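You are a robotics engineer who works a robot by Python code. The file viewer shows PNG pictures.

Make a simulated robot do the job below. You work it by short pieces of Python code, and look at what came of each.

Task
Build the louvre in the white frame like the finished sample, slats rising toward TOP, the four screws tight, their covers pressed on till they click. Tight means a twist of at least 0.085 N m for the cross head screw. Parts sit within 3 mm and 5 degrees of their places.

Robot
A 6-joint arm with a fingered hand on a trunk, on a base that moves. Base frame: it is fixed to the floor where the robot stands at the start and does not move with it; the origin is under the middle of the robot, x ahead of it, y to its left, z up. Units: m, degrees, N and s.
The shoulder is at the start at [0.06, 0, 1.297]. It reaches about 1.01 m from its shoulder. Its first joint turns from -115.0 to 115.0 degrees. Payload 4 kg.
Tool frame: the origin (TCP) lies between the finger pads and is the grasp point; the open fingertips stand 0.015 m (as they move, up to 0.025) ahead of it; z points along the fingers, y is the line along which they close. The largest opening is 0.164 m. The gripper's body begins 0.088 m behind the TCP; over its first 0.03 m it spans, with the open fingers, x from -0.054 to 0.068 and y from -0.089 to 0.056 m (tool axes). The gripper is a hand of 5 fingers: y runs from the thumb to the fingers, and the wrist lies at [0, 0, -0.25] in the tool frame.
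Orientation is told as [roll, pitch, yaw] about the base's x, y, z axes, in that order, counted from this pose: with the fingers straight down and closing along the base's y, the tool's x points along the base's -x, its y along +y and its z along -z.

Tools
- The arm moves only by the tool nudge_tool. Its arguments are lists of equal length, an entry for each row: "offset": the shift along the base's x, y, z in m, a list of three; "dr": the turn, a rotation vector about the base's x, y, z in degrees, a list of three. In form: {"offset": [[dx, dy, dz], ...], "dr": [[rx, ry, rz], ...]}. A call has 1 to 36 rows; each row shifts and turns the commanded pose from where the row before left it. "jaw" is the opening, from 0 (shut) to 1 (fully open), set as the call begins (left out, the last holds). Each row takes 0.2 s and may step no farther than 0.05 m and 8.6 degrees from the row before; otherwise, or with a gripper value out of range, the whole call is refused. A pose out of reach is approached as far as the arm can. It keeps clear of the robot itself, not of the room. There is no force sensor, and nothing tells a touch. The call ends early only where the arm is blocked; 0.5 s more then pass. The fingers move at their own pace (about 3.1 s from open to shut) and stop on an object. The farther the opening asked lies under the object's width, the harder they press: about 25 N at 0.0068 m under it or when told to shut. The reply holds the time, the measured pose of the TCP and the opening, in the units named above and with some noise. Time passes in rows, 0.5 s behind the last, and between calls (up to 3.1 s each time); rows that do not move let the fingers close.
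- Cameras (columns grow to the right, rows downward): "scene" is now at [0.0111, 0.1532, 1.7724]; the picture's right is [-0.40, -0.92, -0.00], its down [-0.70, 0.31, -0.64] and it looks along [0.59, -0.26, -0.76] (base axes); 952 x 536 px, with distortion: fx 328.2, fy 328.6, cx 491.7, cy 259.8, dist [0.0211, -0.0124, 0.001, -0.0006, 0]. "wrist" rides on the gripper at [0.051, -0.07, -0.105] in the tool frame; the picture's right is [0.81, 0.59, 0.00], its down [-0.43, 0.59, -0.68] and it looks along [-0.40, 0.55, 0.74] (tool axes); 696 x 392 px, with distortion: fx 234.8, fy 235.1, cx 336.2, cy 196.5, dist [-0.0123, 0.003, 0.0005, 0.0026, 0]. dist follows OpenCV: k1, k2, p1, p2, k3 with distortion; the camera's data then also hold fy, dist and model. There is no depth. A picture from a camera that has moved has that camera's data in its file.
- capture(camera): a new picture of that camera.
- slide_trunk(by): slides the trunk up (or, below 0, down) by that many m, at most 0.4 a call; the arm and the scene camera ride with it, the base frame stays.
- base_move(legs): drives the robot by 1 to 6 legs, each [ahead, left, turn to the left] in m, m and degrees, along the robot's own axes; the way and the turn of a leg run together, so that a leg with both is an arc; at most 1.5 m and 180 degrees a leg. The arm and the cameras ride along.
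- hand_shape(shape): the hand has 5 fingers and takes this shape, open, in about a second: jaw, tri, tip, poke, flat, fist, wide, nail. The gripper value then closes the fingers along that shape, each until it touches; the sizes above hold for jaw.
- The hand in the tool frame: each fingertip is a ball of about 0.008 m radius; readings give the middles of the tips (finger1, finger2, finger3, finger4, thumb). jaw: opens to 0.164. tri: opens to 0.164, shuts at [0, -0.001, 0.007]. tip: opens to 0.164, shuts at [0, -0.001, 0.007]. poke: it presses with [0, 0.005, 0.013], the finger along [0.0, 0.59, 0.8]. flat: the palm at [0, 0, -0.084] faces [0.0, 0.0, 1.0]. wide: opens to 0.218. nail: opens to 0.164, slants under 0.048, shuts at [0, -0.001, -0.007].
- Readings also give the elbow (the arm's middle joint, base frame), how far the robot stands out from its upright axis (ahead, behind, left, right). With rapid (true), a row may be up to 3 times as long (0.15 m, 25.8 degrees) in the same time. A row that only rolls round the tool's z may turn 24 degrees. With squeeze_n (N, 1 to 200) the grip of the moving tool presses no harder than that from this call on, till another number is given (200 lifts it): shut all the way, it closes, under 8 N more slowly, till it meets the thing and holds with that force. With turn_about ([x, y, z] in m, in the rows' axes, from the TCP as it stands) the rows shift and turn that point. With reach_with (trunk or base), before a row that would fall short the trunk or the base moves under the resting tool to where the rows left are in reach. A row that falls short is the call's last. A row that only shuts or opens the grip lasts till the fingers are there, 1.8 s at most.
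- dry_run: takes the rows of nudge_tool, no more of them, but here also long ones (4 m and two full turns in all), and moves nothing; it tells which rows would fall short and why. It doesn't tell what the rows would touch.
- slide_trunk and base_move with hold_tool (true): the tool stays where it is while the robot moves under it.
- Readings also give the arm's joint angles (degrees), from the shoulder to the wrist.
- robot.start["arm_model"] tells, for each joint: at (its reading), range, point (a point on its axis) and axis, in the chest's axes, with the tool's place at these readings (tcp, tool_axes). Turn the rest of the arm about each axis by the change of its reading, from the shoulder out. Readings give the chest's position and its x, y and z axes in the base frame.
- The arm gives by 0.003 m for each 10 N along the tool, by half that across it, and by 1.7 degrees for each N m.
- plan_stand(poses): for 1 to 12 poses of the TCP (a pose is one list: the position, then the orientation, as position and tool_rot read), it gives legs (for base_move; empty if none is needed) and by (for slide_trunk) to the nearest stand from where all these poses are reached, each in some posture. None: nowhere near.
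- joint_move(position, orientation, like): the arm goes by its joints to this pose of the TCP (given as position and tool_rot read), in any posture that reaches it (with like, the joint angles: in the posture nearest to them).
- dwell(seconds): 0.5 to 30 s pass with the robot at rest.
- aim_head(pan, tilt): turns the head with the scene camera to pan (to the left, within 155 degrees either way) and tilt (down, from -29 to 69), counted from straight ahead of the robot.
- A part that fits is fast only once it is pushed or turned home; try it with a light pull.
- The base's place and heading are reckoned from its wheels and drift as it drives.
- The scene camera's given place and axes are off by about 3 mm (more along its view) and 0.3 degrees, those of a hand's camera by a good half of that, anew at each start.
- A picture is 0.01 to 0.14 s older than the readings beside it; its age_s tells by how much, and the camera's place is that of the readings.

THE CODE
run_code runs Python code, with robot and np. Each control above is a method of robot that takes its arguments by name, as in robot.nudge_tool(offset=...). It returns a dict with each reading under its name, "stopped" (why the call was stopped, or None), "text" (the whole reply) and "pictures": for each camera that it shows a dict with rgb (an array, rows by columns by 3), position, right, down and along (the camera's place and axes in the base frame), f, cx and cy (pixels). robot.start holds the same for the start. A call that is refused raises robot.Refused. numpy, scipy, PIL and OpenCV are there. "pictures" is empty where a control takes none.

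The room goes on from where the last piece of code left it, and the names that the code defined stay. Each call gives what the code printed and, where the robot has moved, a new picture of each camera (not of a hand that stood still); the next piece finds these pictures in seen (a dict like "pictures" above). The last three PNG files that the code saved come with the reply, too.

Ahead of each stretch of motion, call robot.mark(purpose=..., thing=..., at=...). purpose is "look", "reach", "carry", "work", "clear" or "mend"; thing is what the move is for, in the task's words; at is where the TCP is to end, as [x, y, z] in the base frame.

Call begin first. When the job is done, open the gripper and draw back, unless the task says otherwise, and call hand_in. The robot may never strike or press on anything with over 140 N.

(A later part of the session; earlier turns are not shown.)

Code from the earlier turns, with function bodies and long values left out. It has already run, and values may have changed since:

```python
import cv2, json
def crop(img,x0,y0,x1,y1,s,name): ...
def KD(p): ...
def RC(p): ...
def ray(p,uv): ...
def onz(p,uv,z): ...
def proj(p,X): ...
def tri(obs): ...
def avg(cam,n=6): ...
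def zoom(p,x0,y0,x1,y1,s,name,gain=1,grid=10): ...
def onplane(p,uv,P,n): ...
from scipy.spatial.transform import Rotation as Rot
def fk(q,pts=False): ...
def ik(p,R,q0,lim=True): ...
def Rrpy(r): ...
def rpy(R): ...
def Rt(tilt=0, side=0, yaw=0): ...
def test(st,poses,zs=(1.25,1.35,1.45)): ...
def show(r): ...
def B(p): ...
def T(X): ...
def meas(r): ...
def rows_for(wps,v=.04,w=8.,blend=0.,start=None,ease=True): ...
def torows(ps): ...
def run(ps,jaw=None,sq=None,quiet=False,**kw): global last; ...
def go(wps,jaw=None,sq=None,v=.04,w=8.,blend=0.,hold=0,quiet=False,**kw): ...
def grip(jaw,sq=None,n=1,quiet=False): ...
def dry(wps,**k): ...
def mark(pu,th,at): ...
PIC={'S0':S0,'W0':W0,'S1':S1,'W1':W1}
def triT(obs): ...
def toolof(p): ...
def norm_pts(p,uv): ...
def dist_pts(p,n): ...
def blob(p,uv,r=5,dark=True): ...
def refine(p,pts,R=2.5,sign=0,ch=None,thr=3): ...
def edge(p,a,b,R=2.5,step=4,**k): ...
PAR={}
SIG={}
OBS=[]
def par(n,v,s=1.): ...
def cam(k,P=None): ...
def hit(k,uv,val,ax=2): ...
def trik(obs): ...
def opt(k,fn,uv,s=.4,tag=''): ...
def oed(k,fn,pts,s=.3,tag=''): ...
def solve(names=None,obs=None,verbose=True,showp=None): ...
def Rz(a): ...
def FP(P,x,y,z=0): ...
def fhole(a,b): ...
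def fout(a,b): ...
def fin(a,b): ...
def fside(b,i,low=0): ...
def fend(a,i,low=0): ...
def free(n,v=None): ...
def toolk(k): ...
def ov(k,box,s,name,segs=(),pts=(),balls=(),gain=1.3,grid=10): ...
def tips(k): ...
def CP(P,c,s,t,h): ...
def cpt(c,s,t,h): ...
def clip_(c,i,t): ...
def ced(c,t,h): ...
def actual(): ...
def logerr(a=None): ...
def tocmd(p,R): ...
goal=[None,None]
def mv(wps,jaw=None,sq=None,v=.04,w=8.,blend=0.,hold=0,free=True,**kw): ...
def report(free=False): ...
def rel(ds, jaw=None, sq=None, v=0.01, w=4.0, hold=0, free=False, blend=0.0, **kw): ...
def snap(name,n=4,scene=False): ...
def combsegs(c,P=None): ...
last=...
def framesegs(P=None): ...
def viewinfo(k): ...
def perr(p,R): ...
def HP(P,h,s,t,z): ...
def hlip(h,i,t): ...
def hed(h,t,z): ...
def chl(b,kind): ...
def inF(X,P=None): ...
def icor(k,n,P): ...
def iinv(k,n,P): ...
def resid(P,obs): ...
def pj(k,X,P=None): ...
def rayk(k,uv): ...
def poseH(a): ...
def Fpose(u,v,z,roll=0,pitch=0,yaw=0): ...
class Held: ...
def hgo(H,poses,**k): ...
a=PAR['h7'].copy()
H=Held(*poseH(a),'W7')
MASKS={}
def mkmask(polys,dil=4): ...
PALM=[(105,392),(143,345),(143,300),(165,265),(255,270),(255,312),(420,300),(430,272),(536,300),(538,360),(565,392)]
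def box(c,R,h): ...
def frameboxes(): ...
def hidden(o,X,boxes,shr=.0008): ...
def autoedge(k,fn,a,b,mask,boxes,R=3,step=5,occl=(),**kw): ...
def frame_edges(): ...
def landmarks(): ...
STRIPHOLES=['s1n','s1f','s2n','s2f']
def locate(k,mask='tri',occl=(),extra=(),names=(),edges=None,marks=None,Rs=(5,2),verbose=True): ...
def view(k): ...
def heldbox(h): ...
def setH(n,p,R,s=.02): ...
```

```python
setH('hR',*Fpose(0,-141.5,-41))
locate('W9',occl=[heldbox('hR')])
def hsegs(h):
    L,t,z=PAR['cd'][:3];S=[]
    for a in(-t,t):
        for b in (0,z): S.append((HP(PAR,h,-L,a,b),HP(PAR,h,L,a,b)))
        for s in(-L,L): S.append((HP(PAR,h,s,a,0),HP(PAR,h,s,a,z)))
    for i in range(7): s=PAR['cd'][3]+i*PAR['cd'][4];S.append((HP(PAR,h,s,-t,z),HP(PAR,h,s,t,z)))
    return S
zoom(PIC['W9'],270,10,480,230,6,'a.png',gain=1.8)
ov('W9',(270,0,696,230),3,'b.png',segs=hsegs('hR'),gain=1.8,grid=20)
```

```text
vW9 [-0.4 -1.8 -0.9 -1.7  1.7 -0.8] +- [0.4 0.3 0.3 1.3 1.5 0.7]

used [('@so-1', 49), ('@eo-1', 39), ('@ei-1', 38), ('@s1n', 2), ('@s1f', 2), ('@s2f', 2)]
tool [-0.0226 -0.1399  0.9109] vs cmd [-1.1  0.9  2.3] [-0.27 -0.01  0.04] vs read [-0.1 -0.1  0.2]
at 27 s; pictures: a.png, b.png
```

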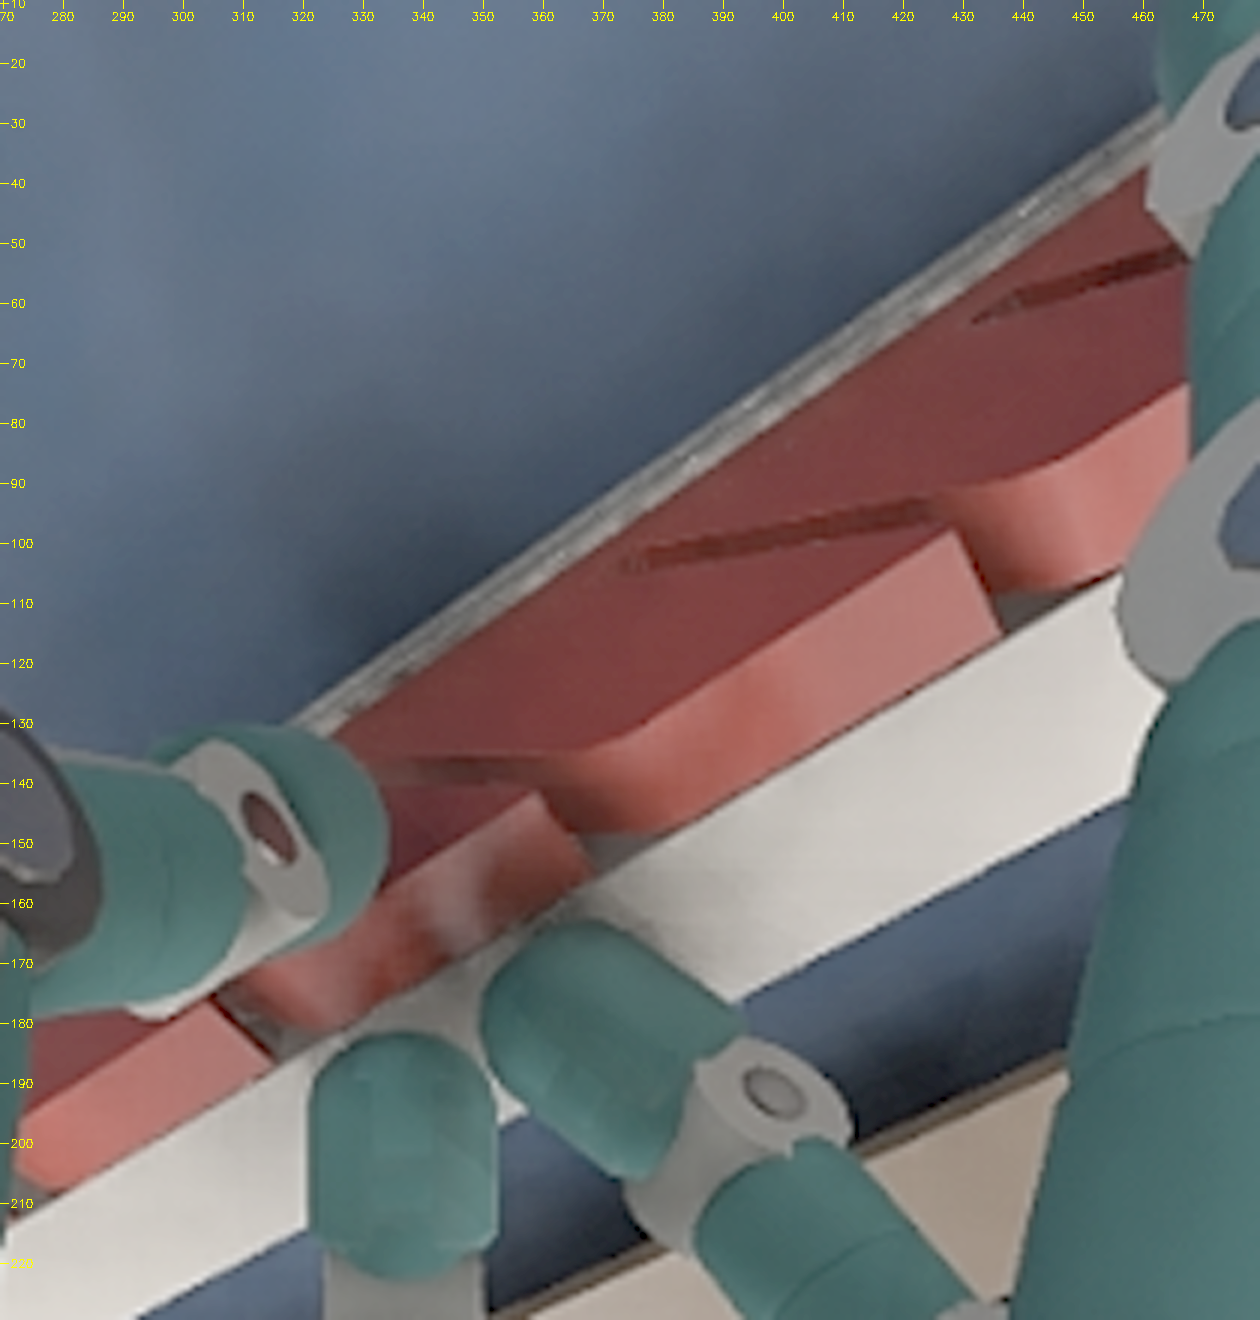

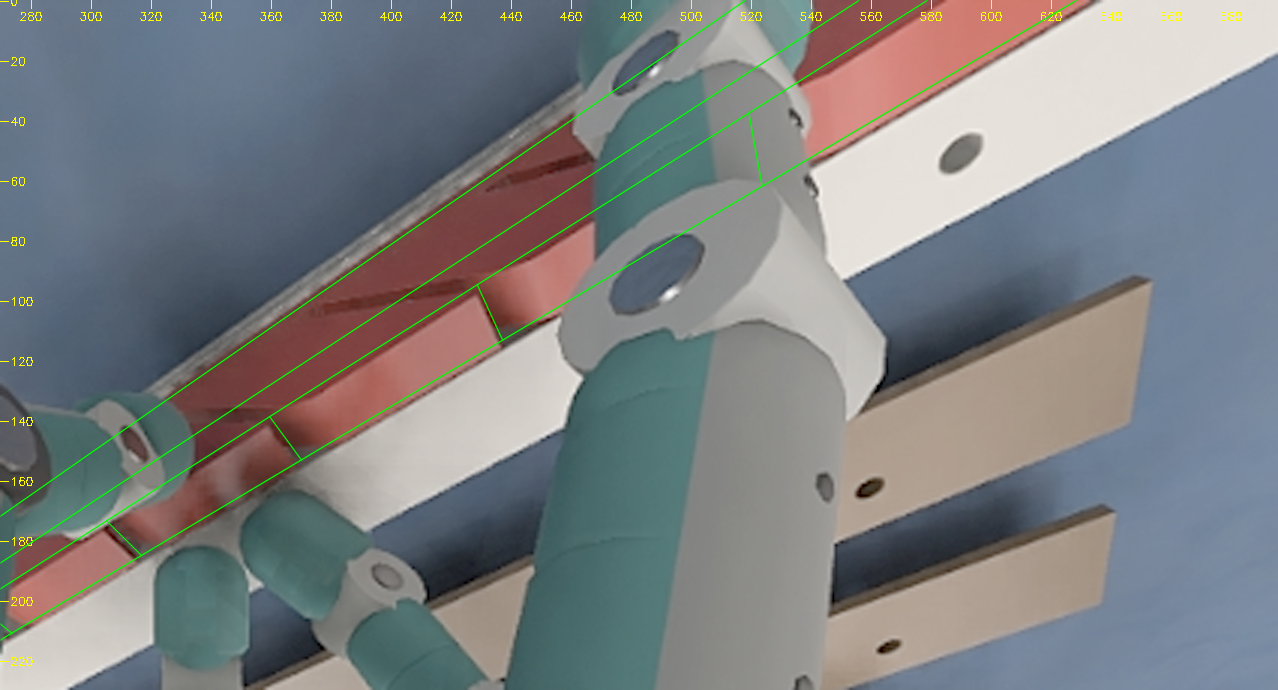

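```python
k='W9'
for i,t,uv in [(2,1,(303.8,175.8)),(2,-1,(315,186.6)),(3,1,(359.2,141.5)),(3,-1,(368.8,155)),(4,1,(428.3,97.7)),(4,-1,(436.3,115.2))]: opt(k,hlip('hR',i,t),uv,.4,'lip')
for fn,a,b,t in [(hed('hR',1,1),(380,128.5),(424,100.5),'ct'),(hed('hR',1,1),(542,26),(576,4.5),'ct'),(hed('hR',1,1),(276,193.5),(300,178),'ct')]:
    oed(k,fn,edge(PIC[k],a,b,R=2.5),.3,t)
oed(k,hed('hR',-1,1),edge(PIC[k],(545,49.5),(622,4),R=1.5,sign=-1),.3,'cto')
oed(k,fside(-1,3),edge(PIC[k],(545,53.3),(625,6),R=1.5,sign=1),.3,'Rin')
opt(k,fhole(1,-1),blob(PIC[k],(590,50.6),11),.3,'hole')
obs=[o for o in OBS if o[1]==k]
def hrep(h,t=-1):
    L,tt,z=PAR['cd'][:3]
    for s in(-L,L): print([np.round(inF(HP(PAR,h,s,t*tt,zz))*1e3,1) for zz in(0,z)])
SIG['hR'][1][3]=.02
solve(['vW9','hR'],obs);hrep('hR')
q=edge(PIC[k],(332,127.5),(456,40),R=2);print(np.round([inF(hit(k,a,PAR['F'][2]-.0387))*1e3 for a in q[::6]],1))
oed(k,hed('hR',1,0),q,.3,'cb');solve(['vW9','hR'],[o for o in OBS if o[1]==k]);hrep('hR')
zoom(PIC['W9'],340,30,470,130,10,'a.png',gain=1.8);zoom(PIC['W8'],340,30,470,130,10,'b.png',gain=1.8)
```

```text
vW9 [-0.  -2.3 -2.  -1.6 -0.6  1. ] +- [0.4 0.2 0.1 1.3 1.3 0.7]
hR [ -12.8 -136.7  856.1   47.6   20.   -20.6] +- [ 0.4  0.6  0.4 13.7  9.   5. ]
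W9 @s1f [-0.9  0.4] | W9 lip [0.6 0.5] | W9 ct -0.2/0.9
[array([-158.3, -143.2,  -36.1]), array([-157.6, -145. ,    2.9])]
[array([ 156.3, -147.4,  -42.4]), array([ 157.1, -149.3,   -3.4])]
[[  -8.1 -132.9  -38.7]
 [  15.9 -132.9  -38.7]
 [  32.2 -133.   -38.7]
 [  47.3 -133.   -38.7]
 [  61.2 -133.   -38.7]
 [  74.2 -133.   -38.7]]
vW9 [-0.  -2.3 -2.  -1.7 -0.6  1. ] +- [0.4 0.2 0.1 1.3 1.3 0.7]
hR [ -12.5 -136.   856.2   62.4   12.8  -16.8] +- [0.3 0.3 0.4 3.7 7.2 4.2]
W9 @s1f [-0.9  0.4] | W9 lip [0.6 0.4] | W9 ct -0.2/0.9
[array([-158.1, -143.1,  -37.2]), array([-157.6, -145.5,    1.8])]
[array([ 156.6, -146.2,  -41.2]), array([ 157.1, -148.6,   -2.2])]
at 27 s; pictures: a.png, b.png
```

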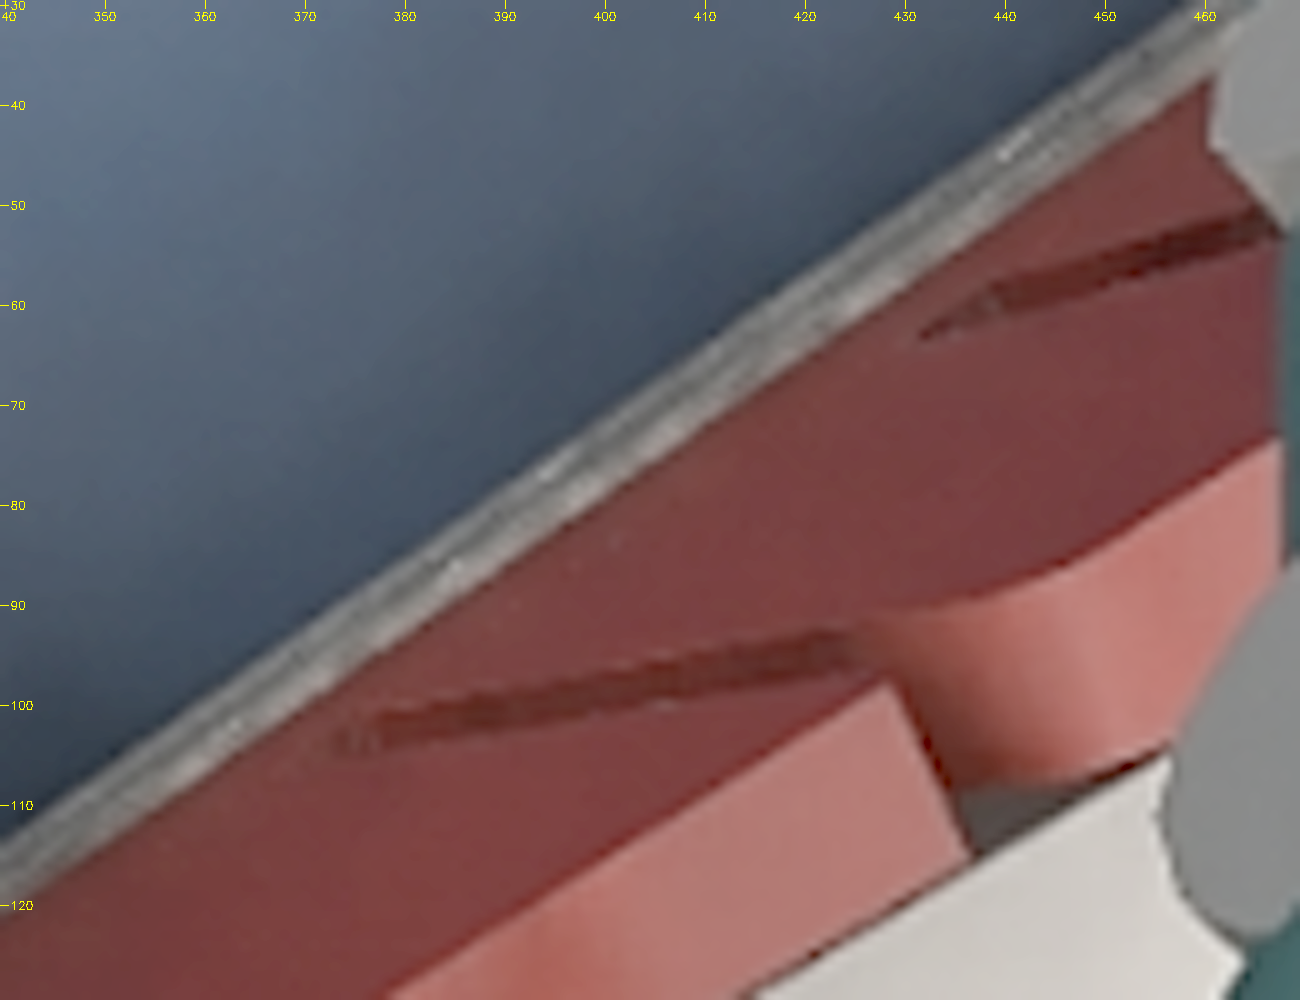

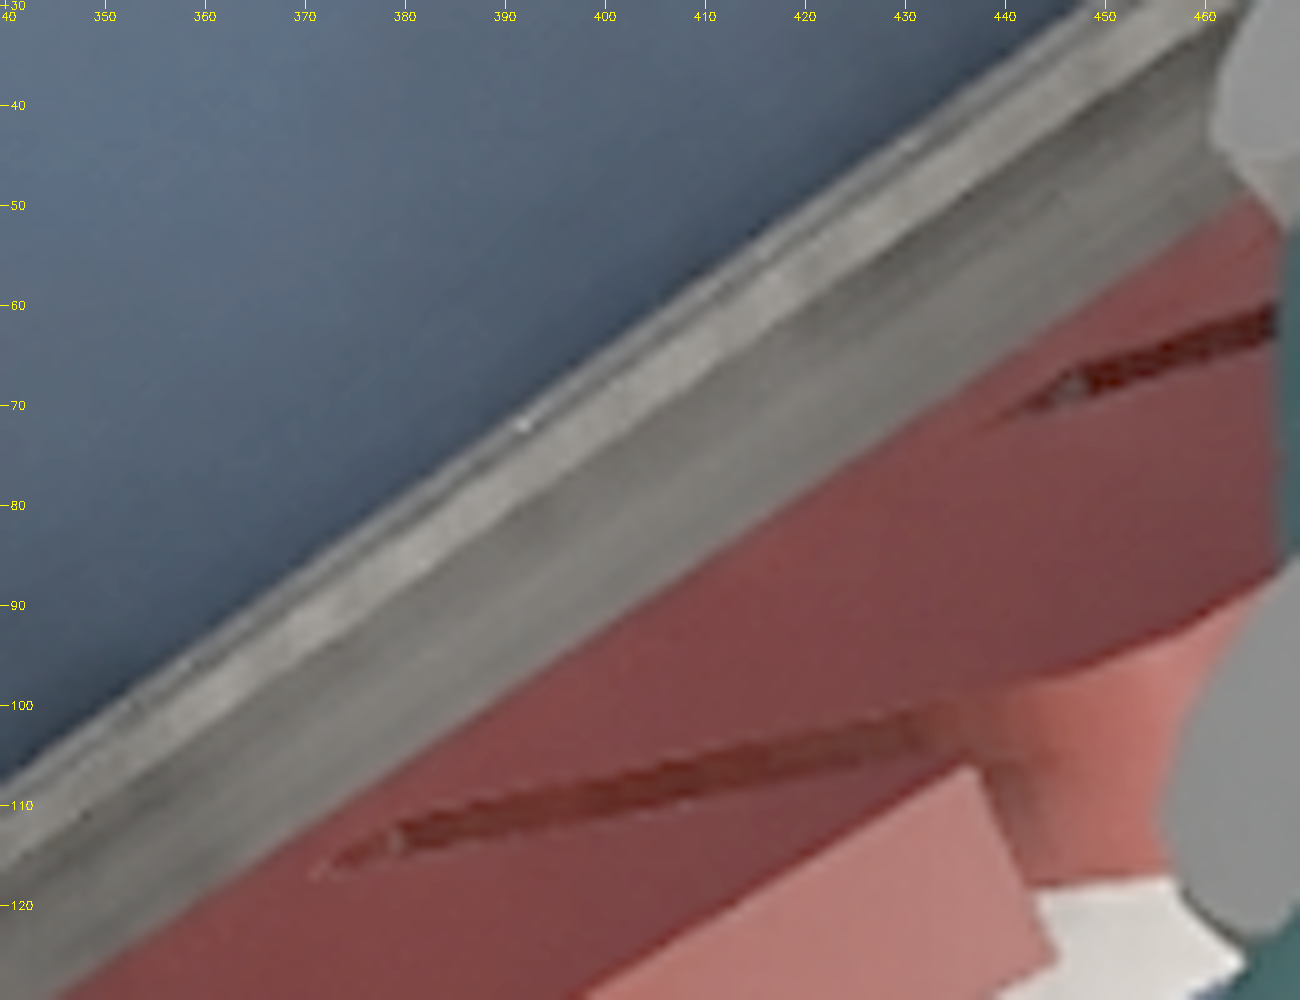

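```python
print(last['fingertips'])
mark('mend','red comb',(-.021,-.153,.882))
goal[0],goal[1]=viewinfo('W9')
rel([(np.array([0.001,-.005,.004]),None),(np.array([0,-.007,0]),None)],jaw=.345,v=.004,hold=1)
print(last['fingertips'])
rel([(np.array([0,0,-.032]),None)],v=.01,hold=1)
snap('10')
ov('W10',(0,0,696,392),2,'a.png',grid=20,gain=1.4)
```

```text
[[0.0908, -0.0287, 0.005], [0.0096, 0.0122, 0.0051], [-0.0088, 0.0115, 0.0052], [-0.0892, -0.029, 0.0049], [0.0001, -0.0165, 0.0059]]
t 28.2 p [-0.0219 -0.1526  0.9147] off mm [-1.1 -1.6 -0.7] deg [ 0.16 -0.05  0.11] w 0.0582 stop None
[[0.1111, -0.0364, -0.0084], [0.022, 0.0293, 0.006], [-0.022, 0.03, 0.006], [-0.1133, -0.0376, -0.0108], [0.0011, -0.0362, 0.0062]]
t 29.6 p [-0.0227 -0.1522  0.881 ] off mm [-1.8 -1.2 -2.4] deg [ 0.2  -0.1  -0.03] w 0.0583 stop None
at 30 s; pictures: scene, wrist, a.png
```

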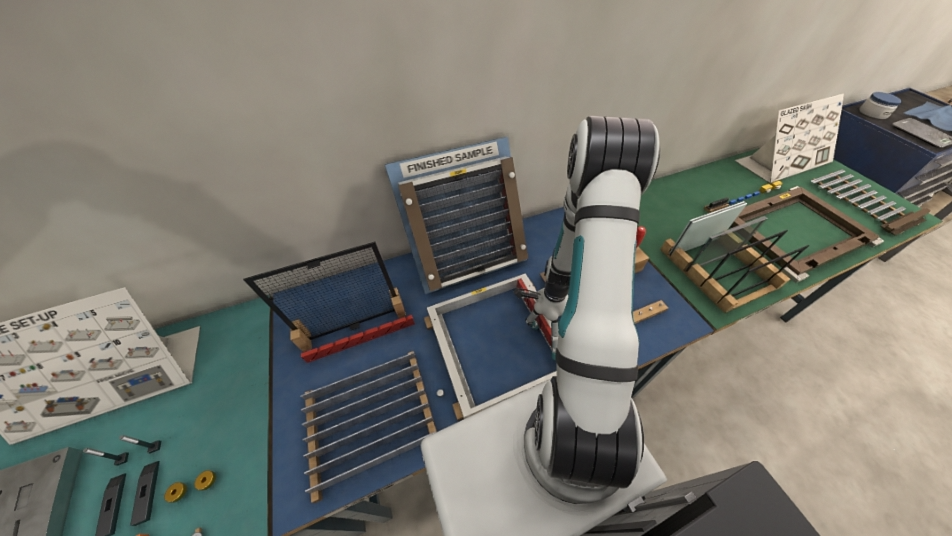

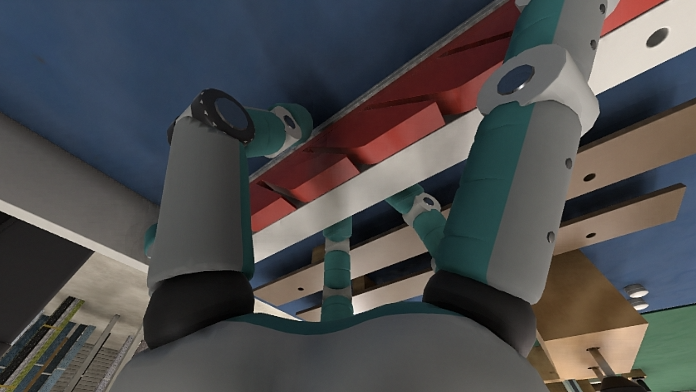

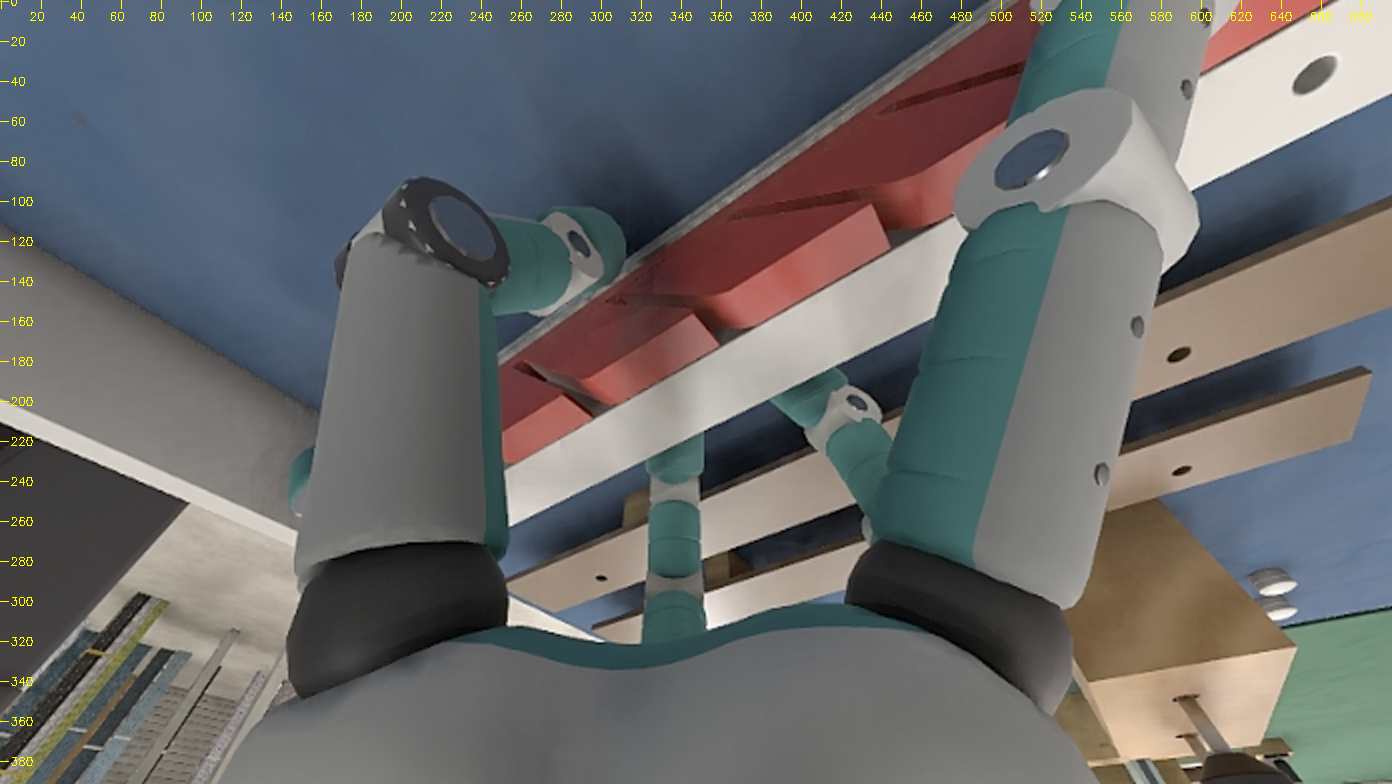

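```python
rel([(np.array([0,.001,0]),None)],jaw=.19,sq=7,hold=5);print(last['fingertips'])
snap('11')
grip(.3)
snap('12')
zoom(PIC['W11'],240,0,540,240,4,'a.png',gain=1.8)
zoom(PIC['W12'],240,0,540,240,4,'b.png',gain=1.8)
```

```text
t 31.3 p [-0.0221 -0.1525  0.8816] off mm [-1.2 -2.5 -1.8] deg [0.16 0.01 0.05] w 0.0386 stop None
[[0.0967, -0.0308, 0.0019], [0.0153, 0.023, 0.0055], [-0.0153, 0.0219, 0.0066], [-0.0988, -0.0318, 0.0002], [0.0, -0.0249, 0.0059]]
t 34.7 p [-0.0205 -0.1515  0.8821] err mm [-0.   0.3  1.4] deg [-0.16  0.11 -0.06] w 0.0492 stop None
at 35 s; pictures: scene, wrist, a.png, b.png
```

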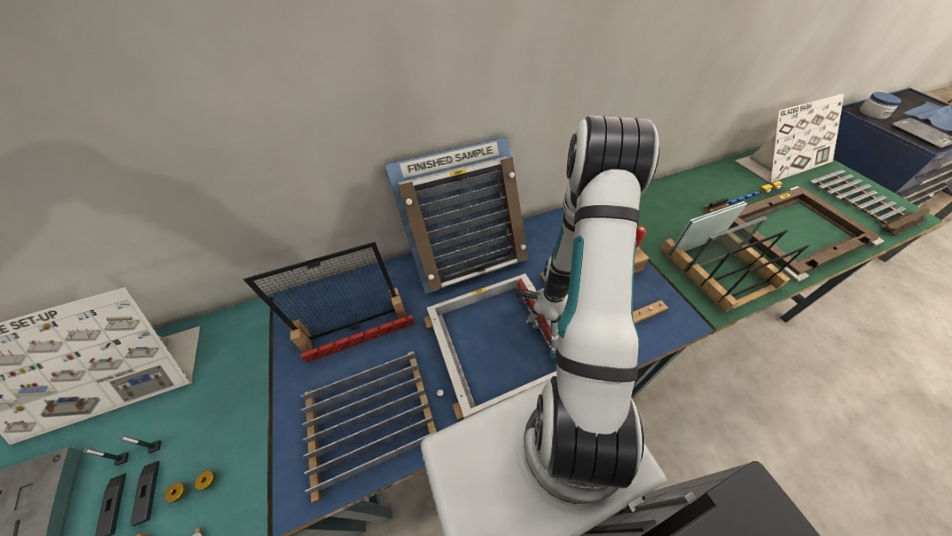

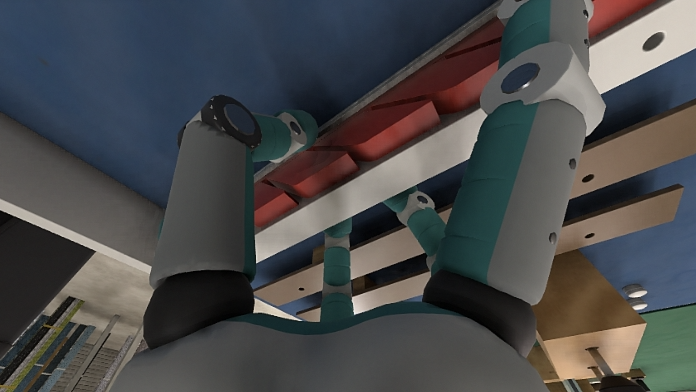

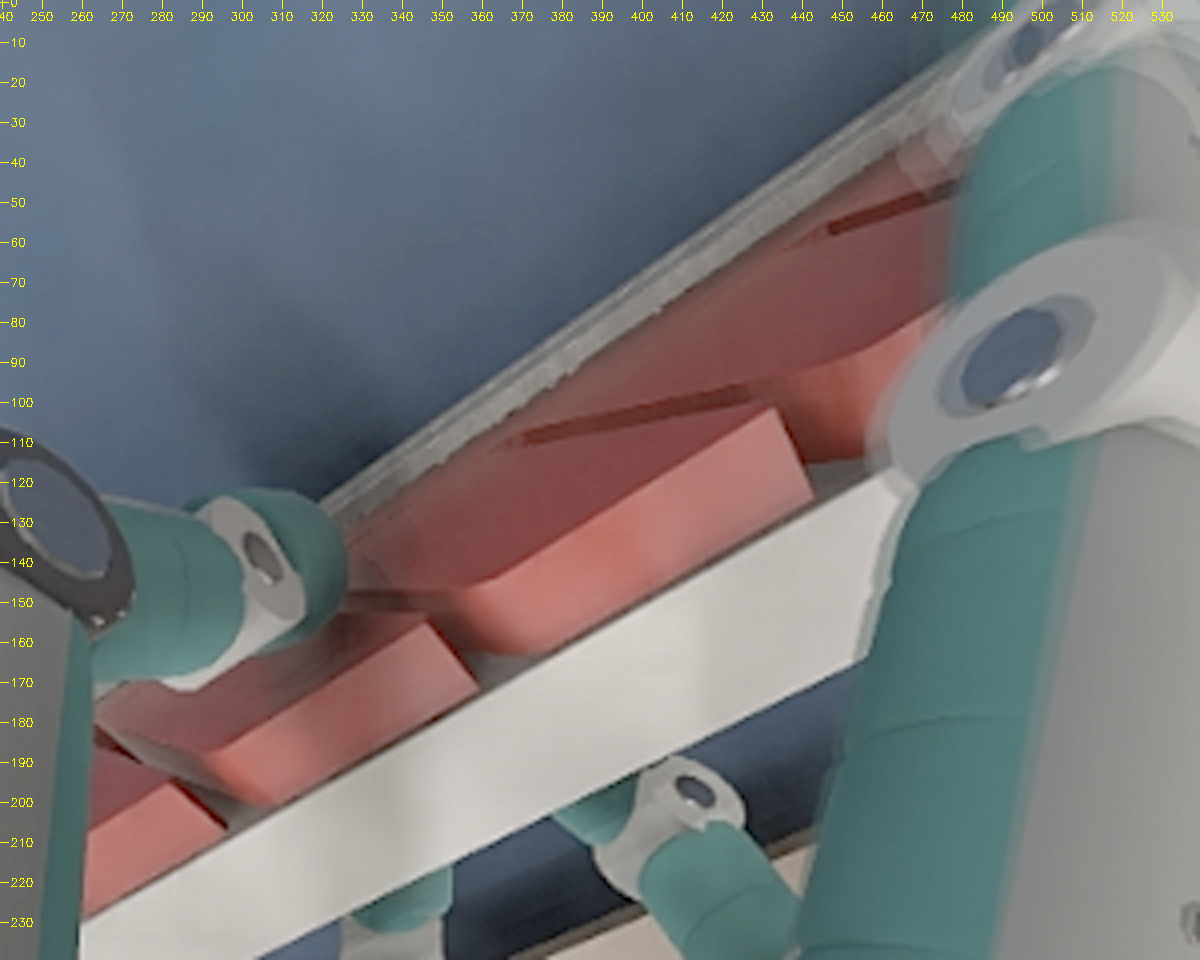

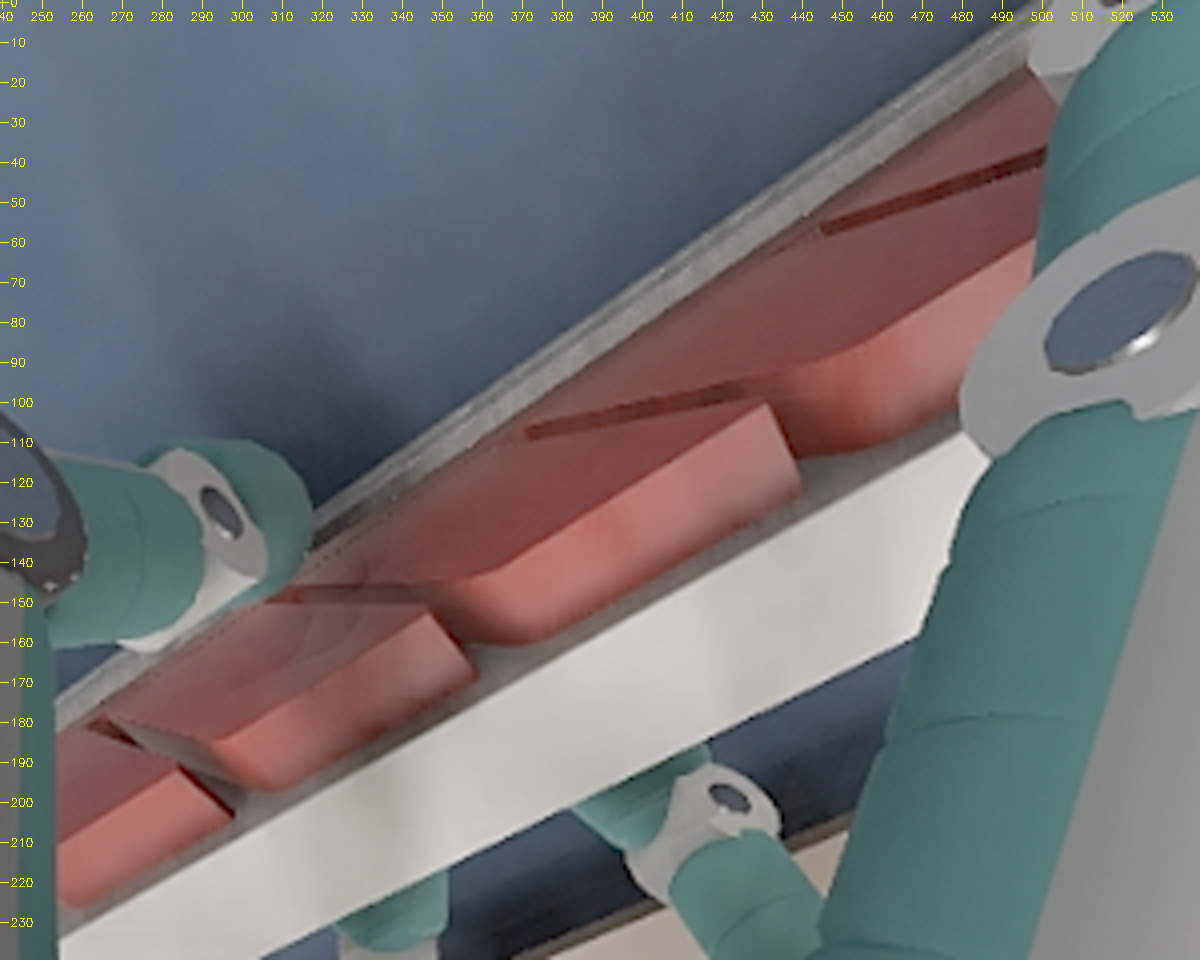

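```python
MASKS['triw']=mkmask([PALM,[(143,345),(143,290),(150,260),(170,150),(168,120),(200,88),(240,92),(255,105),(300,100),(320,120),(316,145),(280,165),(258,165),(256,315)],[(319,180),(355,180),(355,325),(319,325)],[(350,165),(400,165),(435,195),(450,240),(440,280),(410,280),(366,205)],[(495,0),(615,0),(602,75),(606,115),(590,150),(536,300),(538,360),(425,300),(428,275),(476,105),(478,60)],[(143,260),(146,220),(175,205)]])
setH('hR',*Fpose(0,-142,-43.5))
k='W12';locate(k,'triw',occl=[heldbox('hR')],verbose=False)
for i,t,uv in [(2,1,(284,191)),(2,-1,(297.7,203)),(3,1,(346.2,152)),(3,-1,(358.8,168.3)),(4,1,(431,100.3)),(4,-1,(439.8,122.2))]: opt(k,hlip('hR',i,t),uv,.4,'lip')
oed(k,fside(-1,3),edge(PIC[k],(258,231),(474,110.5),R=2,sign=1),.3,'Rin');oed(k,fside(-1,3),edge(PIC[k],(596,42),(664,4),R=3,sign=1),.3,'Rin')
opt(k,fhole(1,-1),blob(PIC[k],(654,41),14),.3,'hole')
SIG['hR'][1][3:]=[.01,.003,.002]
solve(['vW12','hR'],[o for o in OBS if o[1]==k]);hrep('hR')
print('mesh',trik([('S0',(350.5,176.5)),('S1',(243,278.5))]),trik([('S0',(445.5,160.3)),('S1',(374,241.8))]))
print('tab',trik([('W4',(454.5,157.5)),('W2',(628,203))]),hit('W4',(412,188),.862),hit('W5c',(420,192),.862))
ov('W4',(380,120,520,220),8,'a.png',gain=2)
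ov('W5c',(290,150,480,280),6,'b.png',gain=2)
zoom(PIC['S1'],280,235,380,290,10,'c.png',gain=1.5,grid=5)
```

```text
vW12 [ 0.4 -2.  -1.3 -1.9  0.8  1.2] +- [0.3 0.2 0.1 1.3 1.2 0.5]
hR [ -12.6 -138.9  850.7    5.1   -2.5   -8.8] +- [0.2 0.4 0.3 9.3 2.7 1.7]
W12 @s1f [-1.4  0.3] | W12 @s2f [-1.2  0.5] | W12 lip [0.6 0.6] | W12 lip [-1.3 -0.4] | W12 hole [ 1.1 -0.5]
[array([-158.1, -147.2,  -44.8]), array([-158.2, -147.4,   -5.7])]
[array([ 156.6, -147.9,  -44. ]), array([ 156.5, -148.1,   -4.9])]
mesh (array([0.2202, 0.5369, 1.1649]), [0.0, 0.0]) (array([0.2188, 0.2453, 1.1633]), [0.1, 0.1])
tab (array([0.1958, 0.3772, 0.8609]), [0.7, 0.7]) [0.2114 0.3173 0.862 ] [0.212  0.4159 0.862 ]
at 35 s; pictures: a.png, b.png, c.png
```

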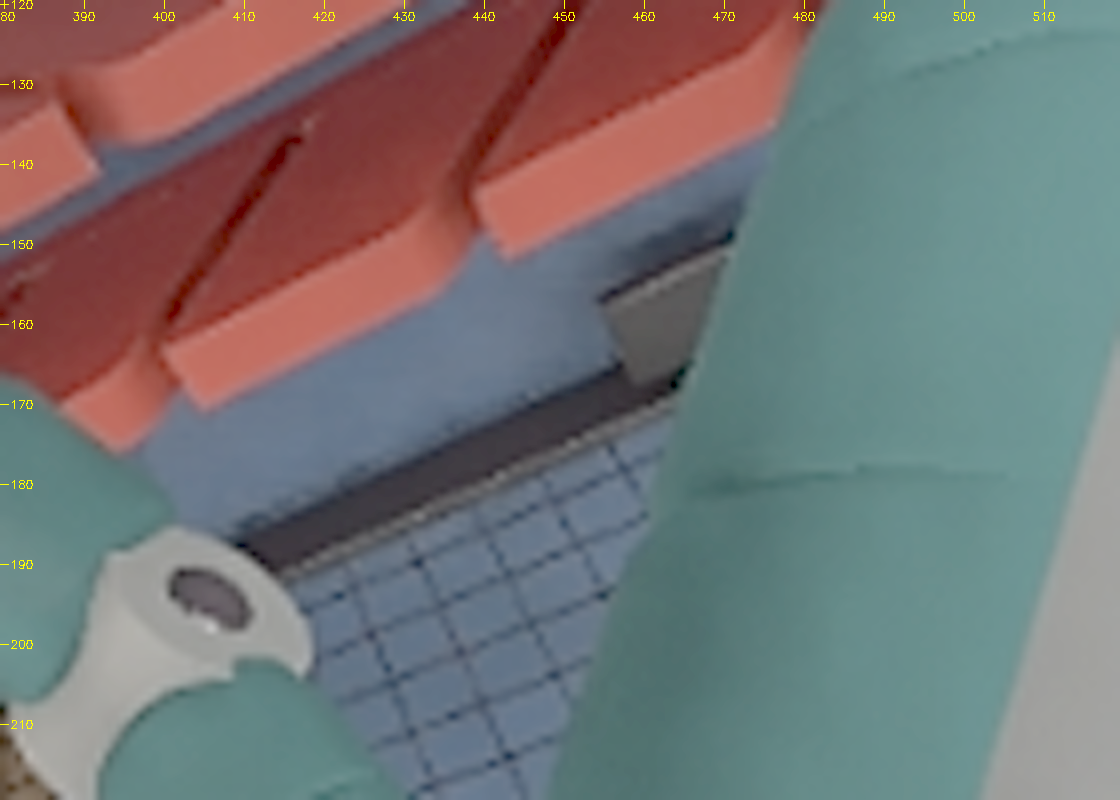

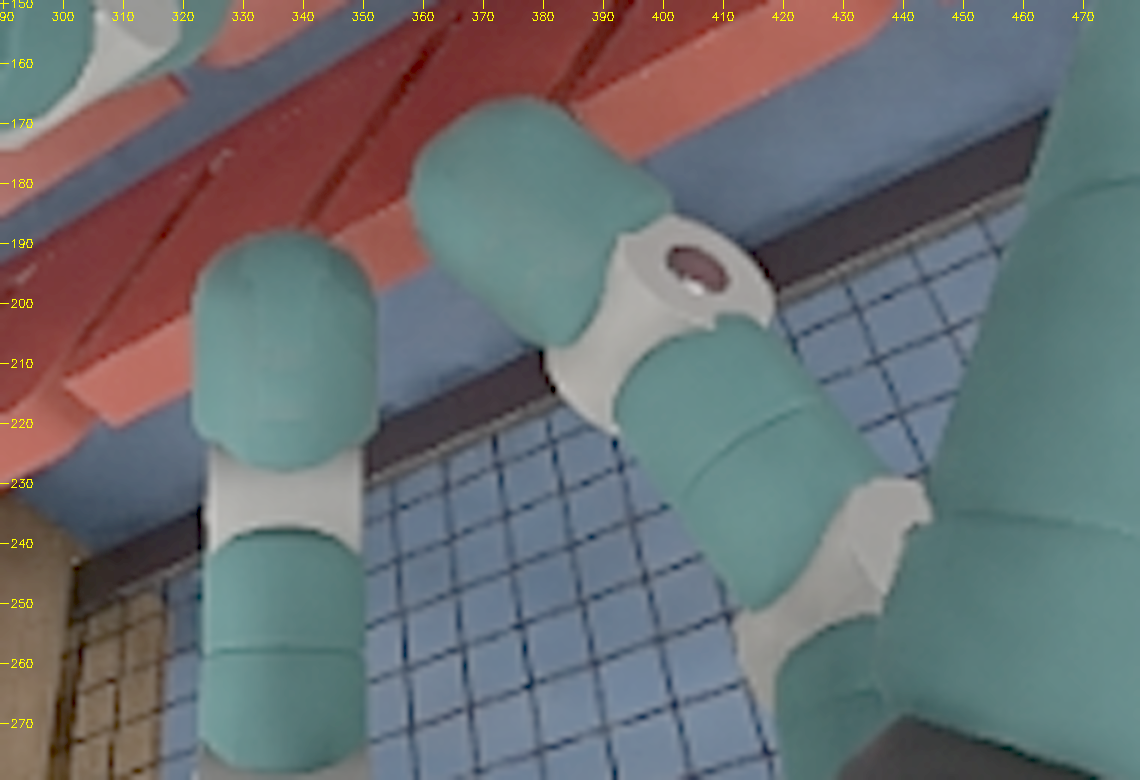

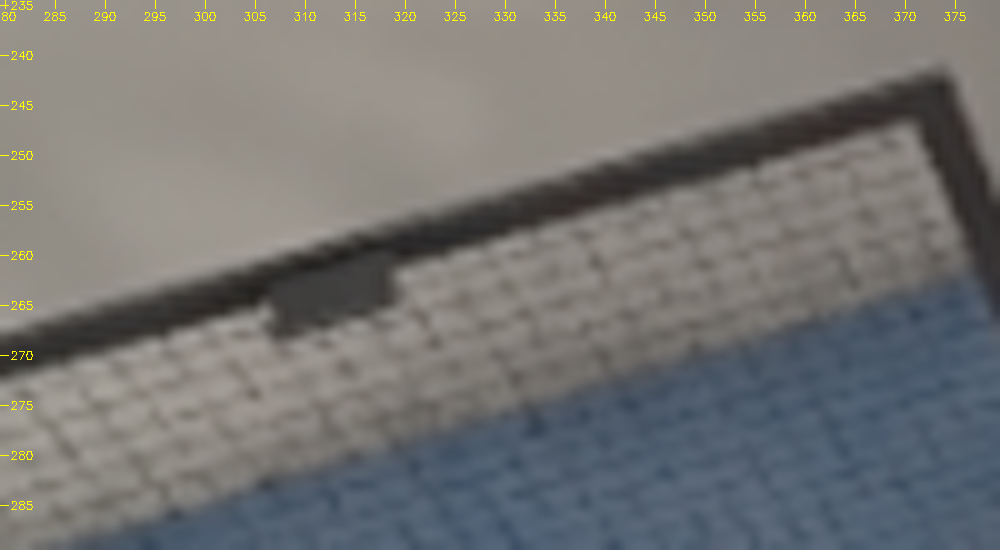

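```python
def perr(p,R): return np.array([.0001,.0004,.001,np.radians(-.1),0,np.radians(.1)])
def tcp_for(pt,R,off=(0,-.001,.006)): return np.array(pt)-R@np.array(off)
Rg=Rt(-6,0,-.45);pg=tcp_for((.1532,.3867,.8817),Rg,(0,-.0018,.0062))
mark('reach','second red comb',pg)
rel([(np.array([0,0,.012]),None)],sq=20,v=.012) if False else None
mv([((-.021,-.152,.915),Rt(yaw=-90.45)),((-.015,-.11,.965),Rt(yaw=-82)),((.06,.25,.975),Rt(-5,0,-12)),(pg+[-.012,-.005,.05],Rg),(pg+[-.002,0,.024],Rg)],v=[.02,.04,.045,.035,.015],blend=.7,hold=2)
snap('13',scene=True)
ov('W13',(150,0,696,300),2.5,'a.png',segs=combsegs('c2'),grid=20,gain=1.6)
zoom(PIC['S13'],260,220,420,380,6,'b.png',gain=1.4)
```

```text
t 39.9 p [0.1514 0.3871 0.9153] off mm [-1.   0.4  3.3] deg [-0.08 -0.08  0.09] w 0.0476 stop None
at 40 s; pictures: scene, wrist, a.png, b.png
```

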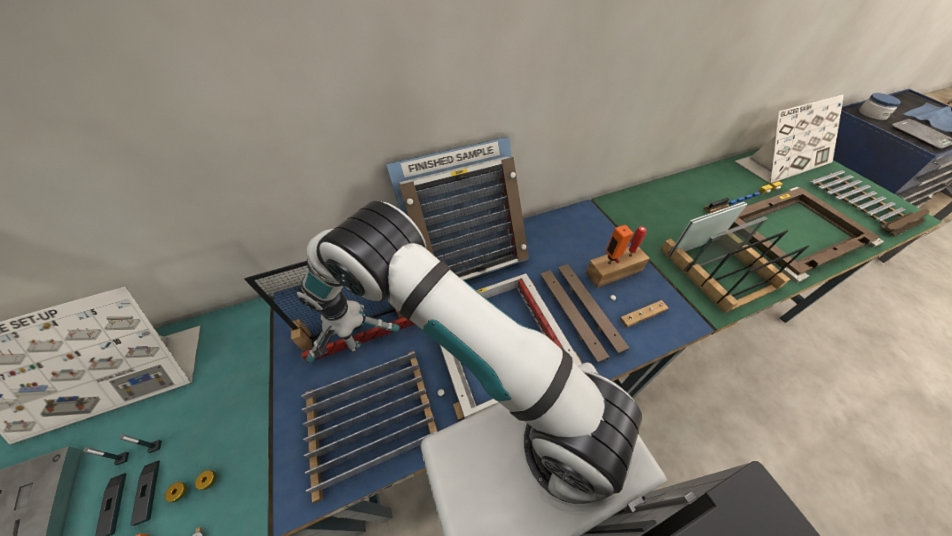

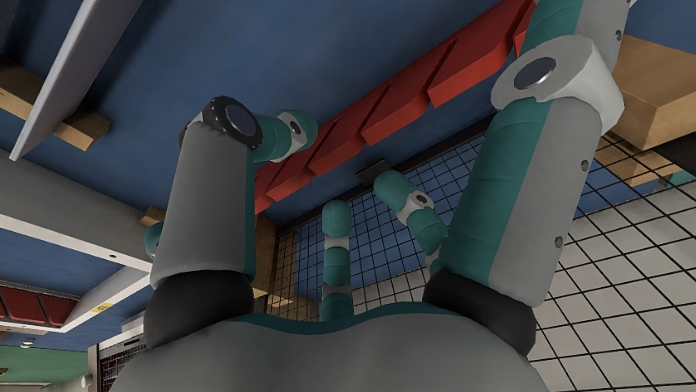

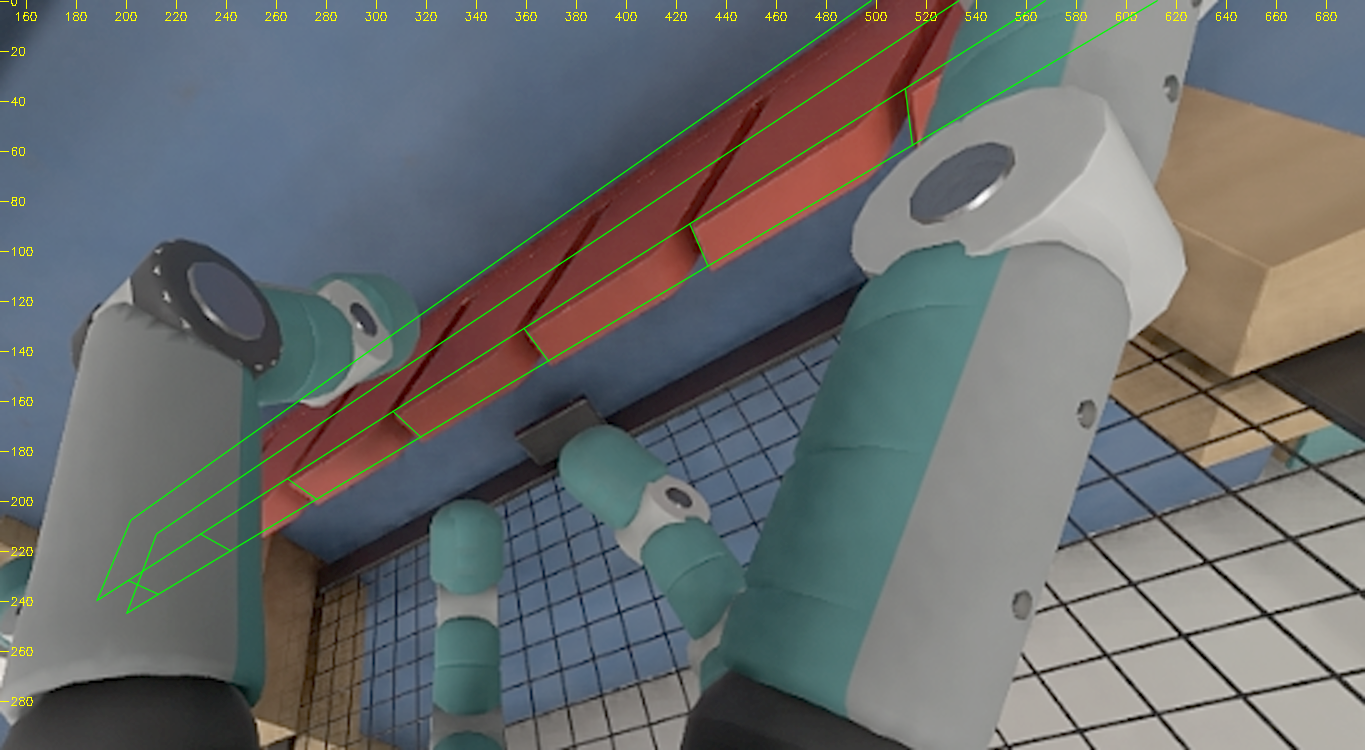

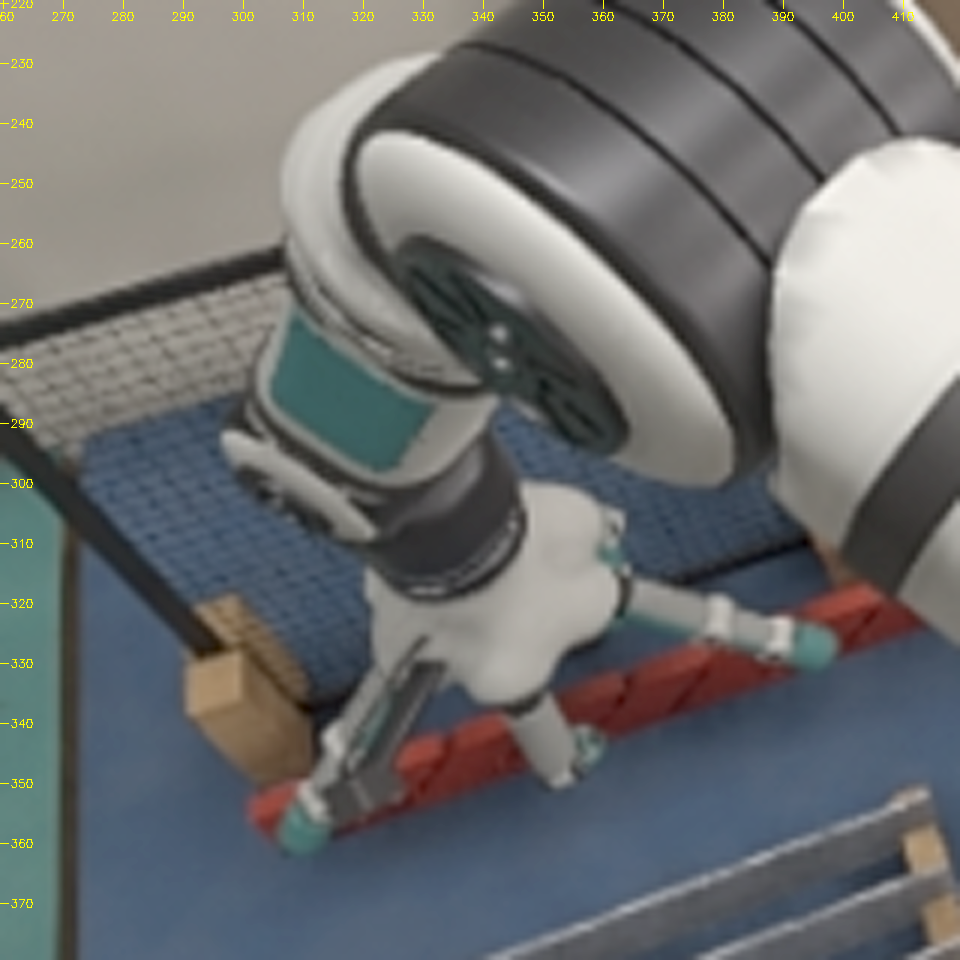

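```python
def corner(p,uv,w=3):
    g=cv2.cvtColor(p['rgb'],cv2.COLOR_RGB2GRAY);c=np.array([[uv]],np.float32)
    return cv2.cornerSubPix(p['rgb'][...,0].copy(),c,(w,w),(-1,-1),(3,30,.01))[0,0]
k='W13';view(k)
def c2edges(c='c2'):
    L,t,h=PAR['cd'][:3];E=[]
    for i in range(7):
        s=PAR['cd'][3]+i*PAR['cd'][4]
        for tt in(-1,1): E.append((ced(c,tt,1),CP(PAR,c,s-.029,tt*t,h),CP(PAR,c,s-.001,tt*t,h),'top',{}))
        E.append(((lambda i:lambda P:(clip_(c,i,-1)(P),clip_(c,i,1)(P)))(i),CP(PAR,c,s,-t,h),CP(PAR,c,s,t,h),'lip',{'step':2.5}))
    return E
MASKS['triw']|=mkmask([[(520,0),(640,0),(625,110),(600,150),(545,310),(500,110),(488,95)]])
locate(k,'triw',occl=[heldbox('hR')],extra=c2edges,Rs=(4,2))
goal[0],goal[1]=viewinfo(k);d=pg-goal[0];print(d)
```

```text
vW13 [-0.8 -1.5  0.9  0.7  2.1  0.3] +- [0.2 0.2 0.2 1.2 0.8 0.6]
W13 @h11 [ 0.5 -0.7]
used [('@so-1', 5), ('@si-1', 11), ('@so1', 28), ('@si1', 29), ('@eo1', 17), ('@ei1', 18), ('@h11', 2), ('@top', 10), ('@top', 8), ('@lip', 5), ('@top', 9), ('@top', 9), ('@lip', 5), ('@top', 7), ('@top', 7), ('@lip', 4), ('@top', 6), ('@top', 6), ('@lip', 4)]
tool [0.1508 0.387  0.9135] vs cmd [-1.4  0.7  2.5] [-0.09 -0.11  0.27] vs read [-0.3  0.8  0.6]
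[ 0.0035 -0.0003 -0.0255]
at 40 s; pictures: none, as the robot has not moved
```

```python
rel([(np.array([d[0]-.0005,d[1],-.010]),None),(np.array([0,0,d[2]+.010]),None)],jaw=.14,sq=20,v=.008,hold=1)
grip(0,sq=20);print(last['fingertips'])
snap('14')
mark('carry','second red comb',(0,.143,.911))
Rl=Rt(yaw=89.55)
mv([(pg+[-.002,0,.02],Rg),(pg+[-.02,-.005,.075],Rg),((.05,.33,.975),Rt(-3,0,10)),((-.005,.17,.972),Rt(yaw=55)),((-.018,.125,.96),Rl),((-.0185,.139,.946),None)],v=[.012,.03,.04,.045,.03,.01],blend=.7,hold=2)
snap('15',scene=True)
ov('W15',(0,0,696,392),2,'a.png',segs=framesegs(),grid=20,gain=1.4)
zoom(PIC['W15'],270,10,480,230,6,'b.png',gain=1.8)
zoom(PIC['W14'],270,10,480,230,6,'c.png',gain=1.8)
```

```text
t 41.5 p [0.1549 0.3863 0.8889] off mm [ 1.  -0.4  0.9] deg [-0.14  0.05 -0.14] w 0.0226 stop None
t 43.0 p [0.1546 0.3869 0.8873] err mm [-0.7  1.   1.7] deg [-0.2  -0.1   0.15] w 0.0107 stop None
[[0.1014, -0.0326, -0.0017], [0.0063, 0.0112, 0.0062], [-0.0077, 0.0106, 0.0056], [-0.0979, -0.032, 0.0011], [0.0001, -0.0115, 0.006]]
t 47.7 p [-0.02    0.1406  0.947 ] off mm [-1.5  1.6  1. ] deg [ 0.11  0.32 -0.1 ] w 0.0102 stop None
at 48 s; pictures: scene, wrist, a.png, b.png, c.png
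```

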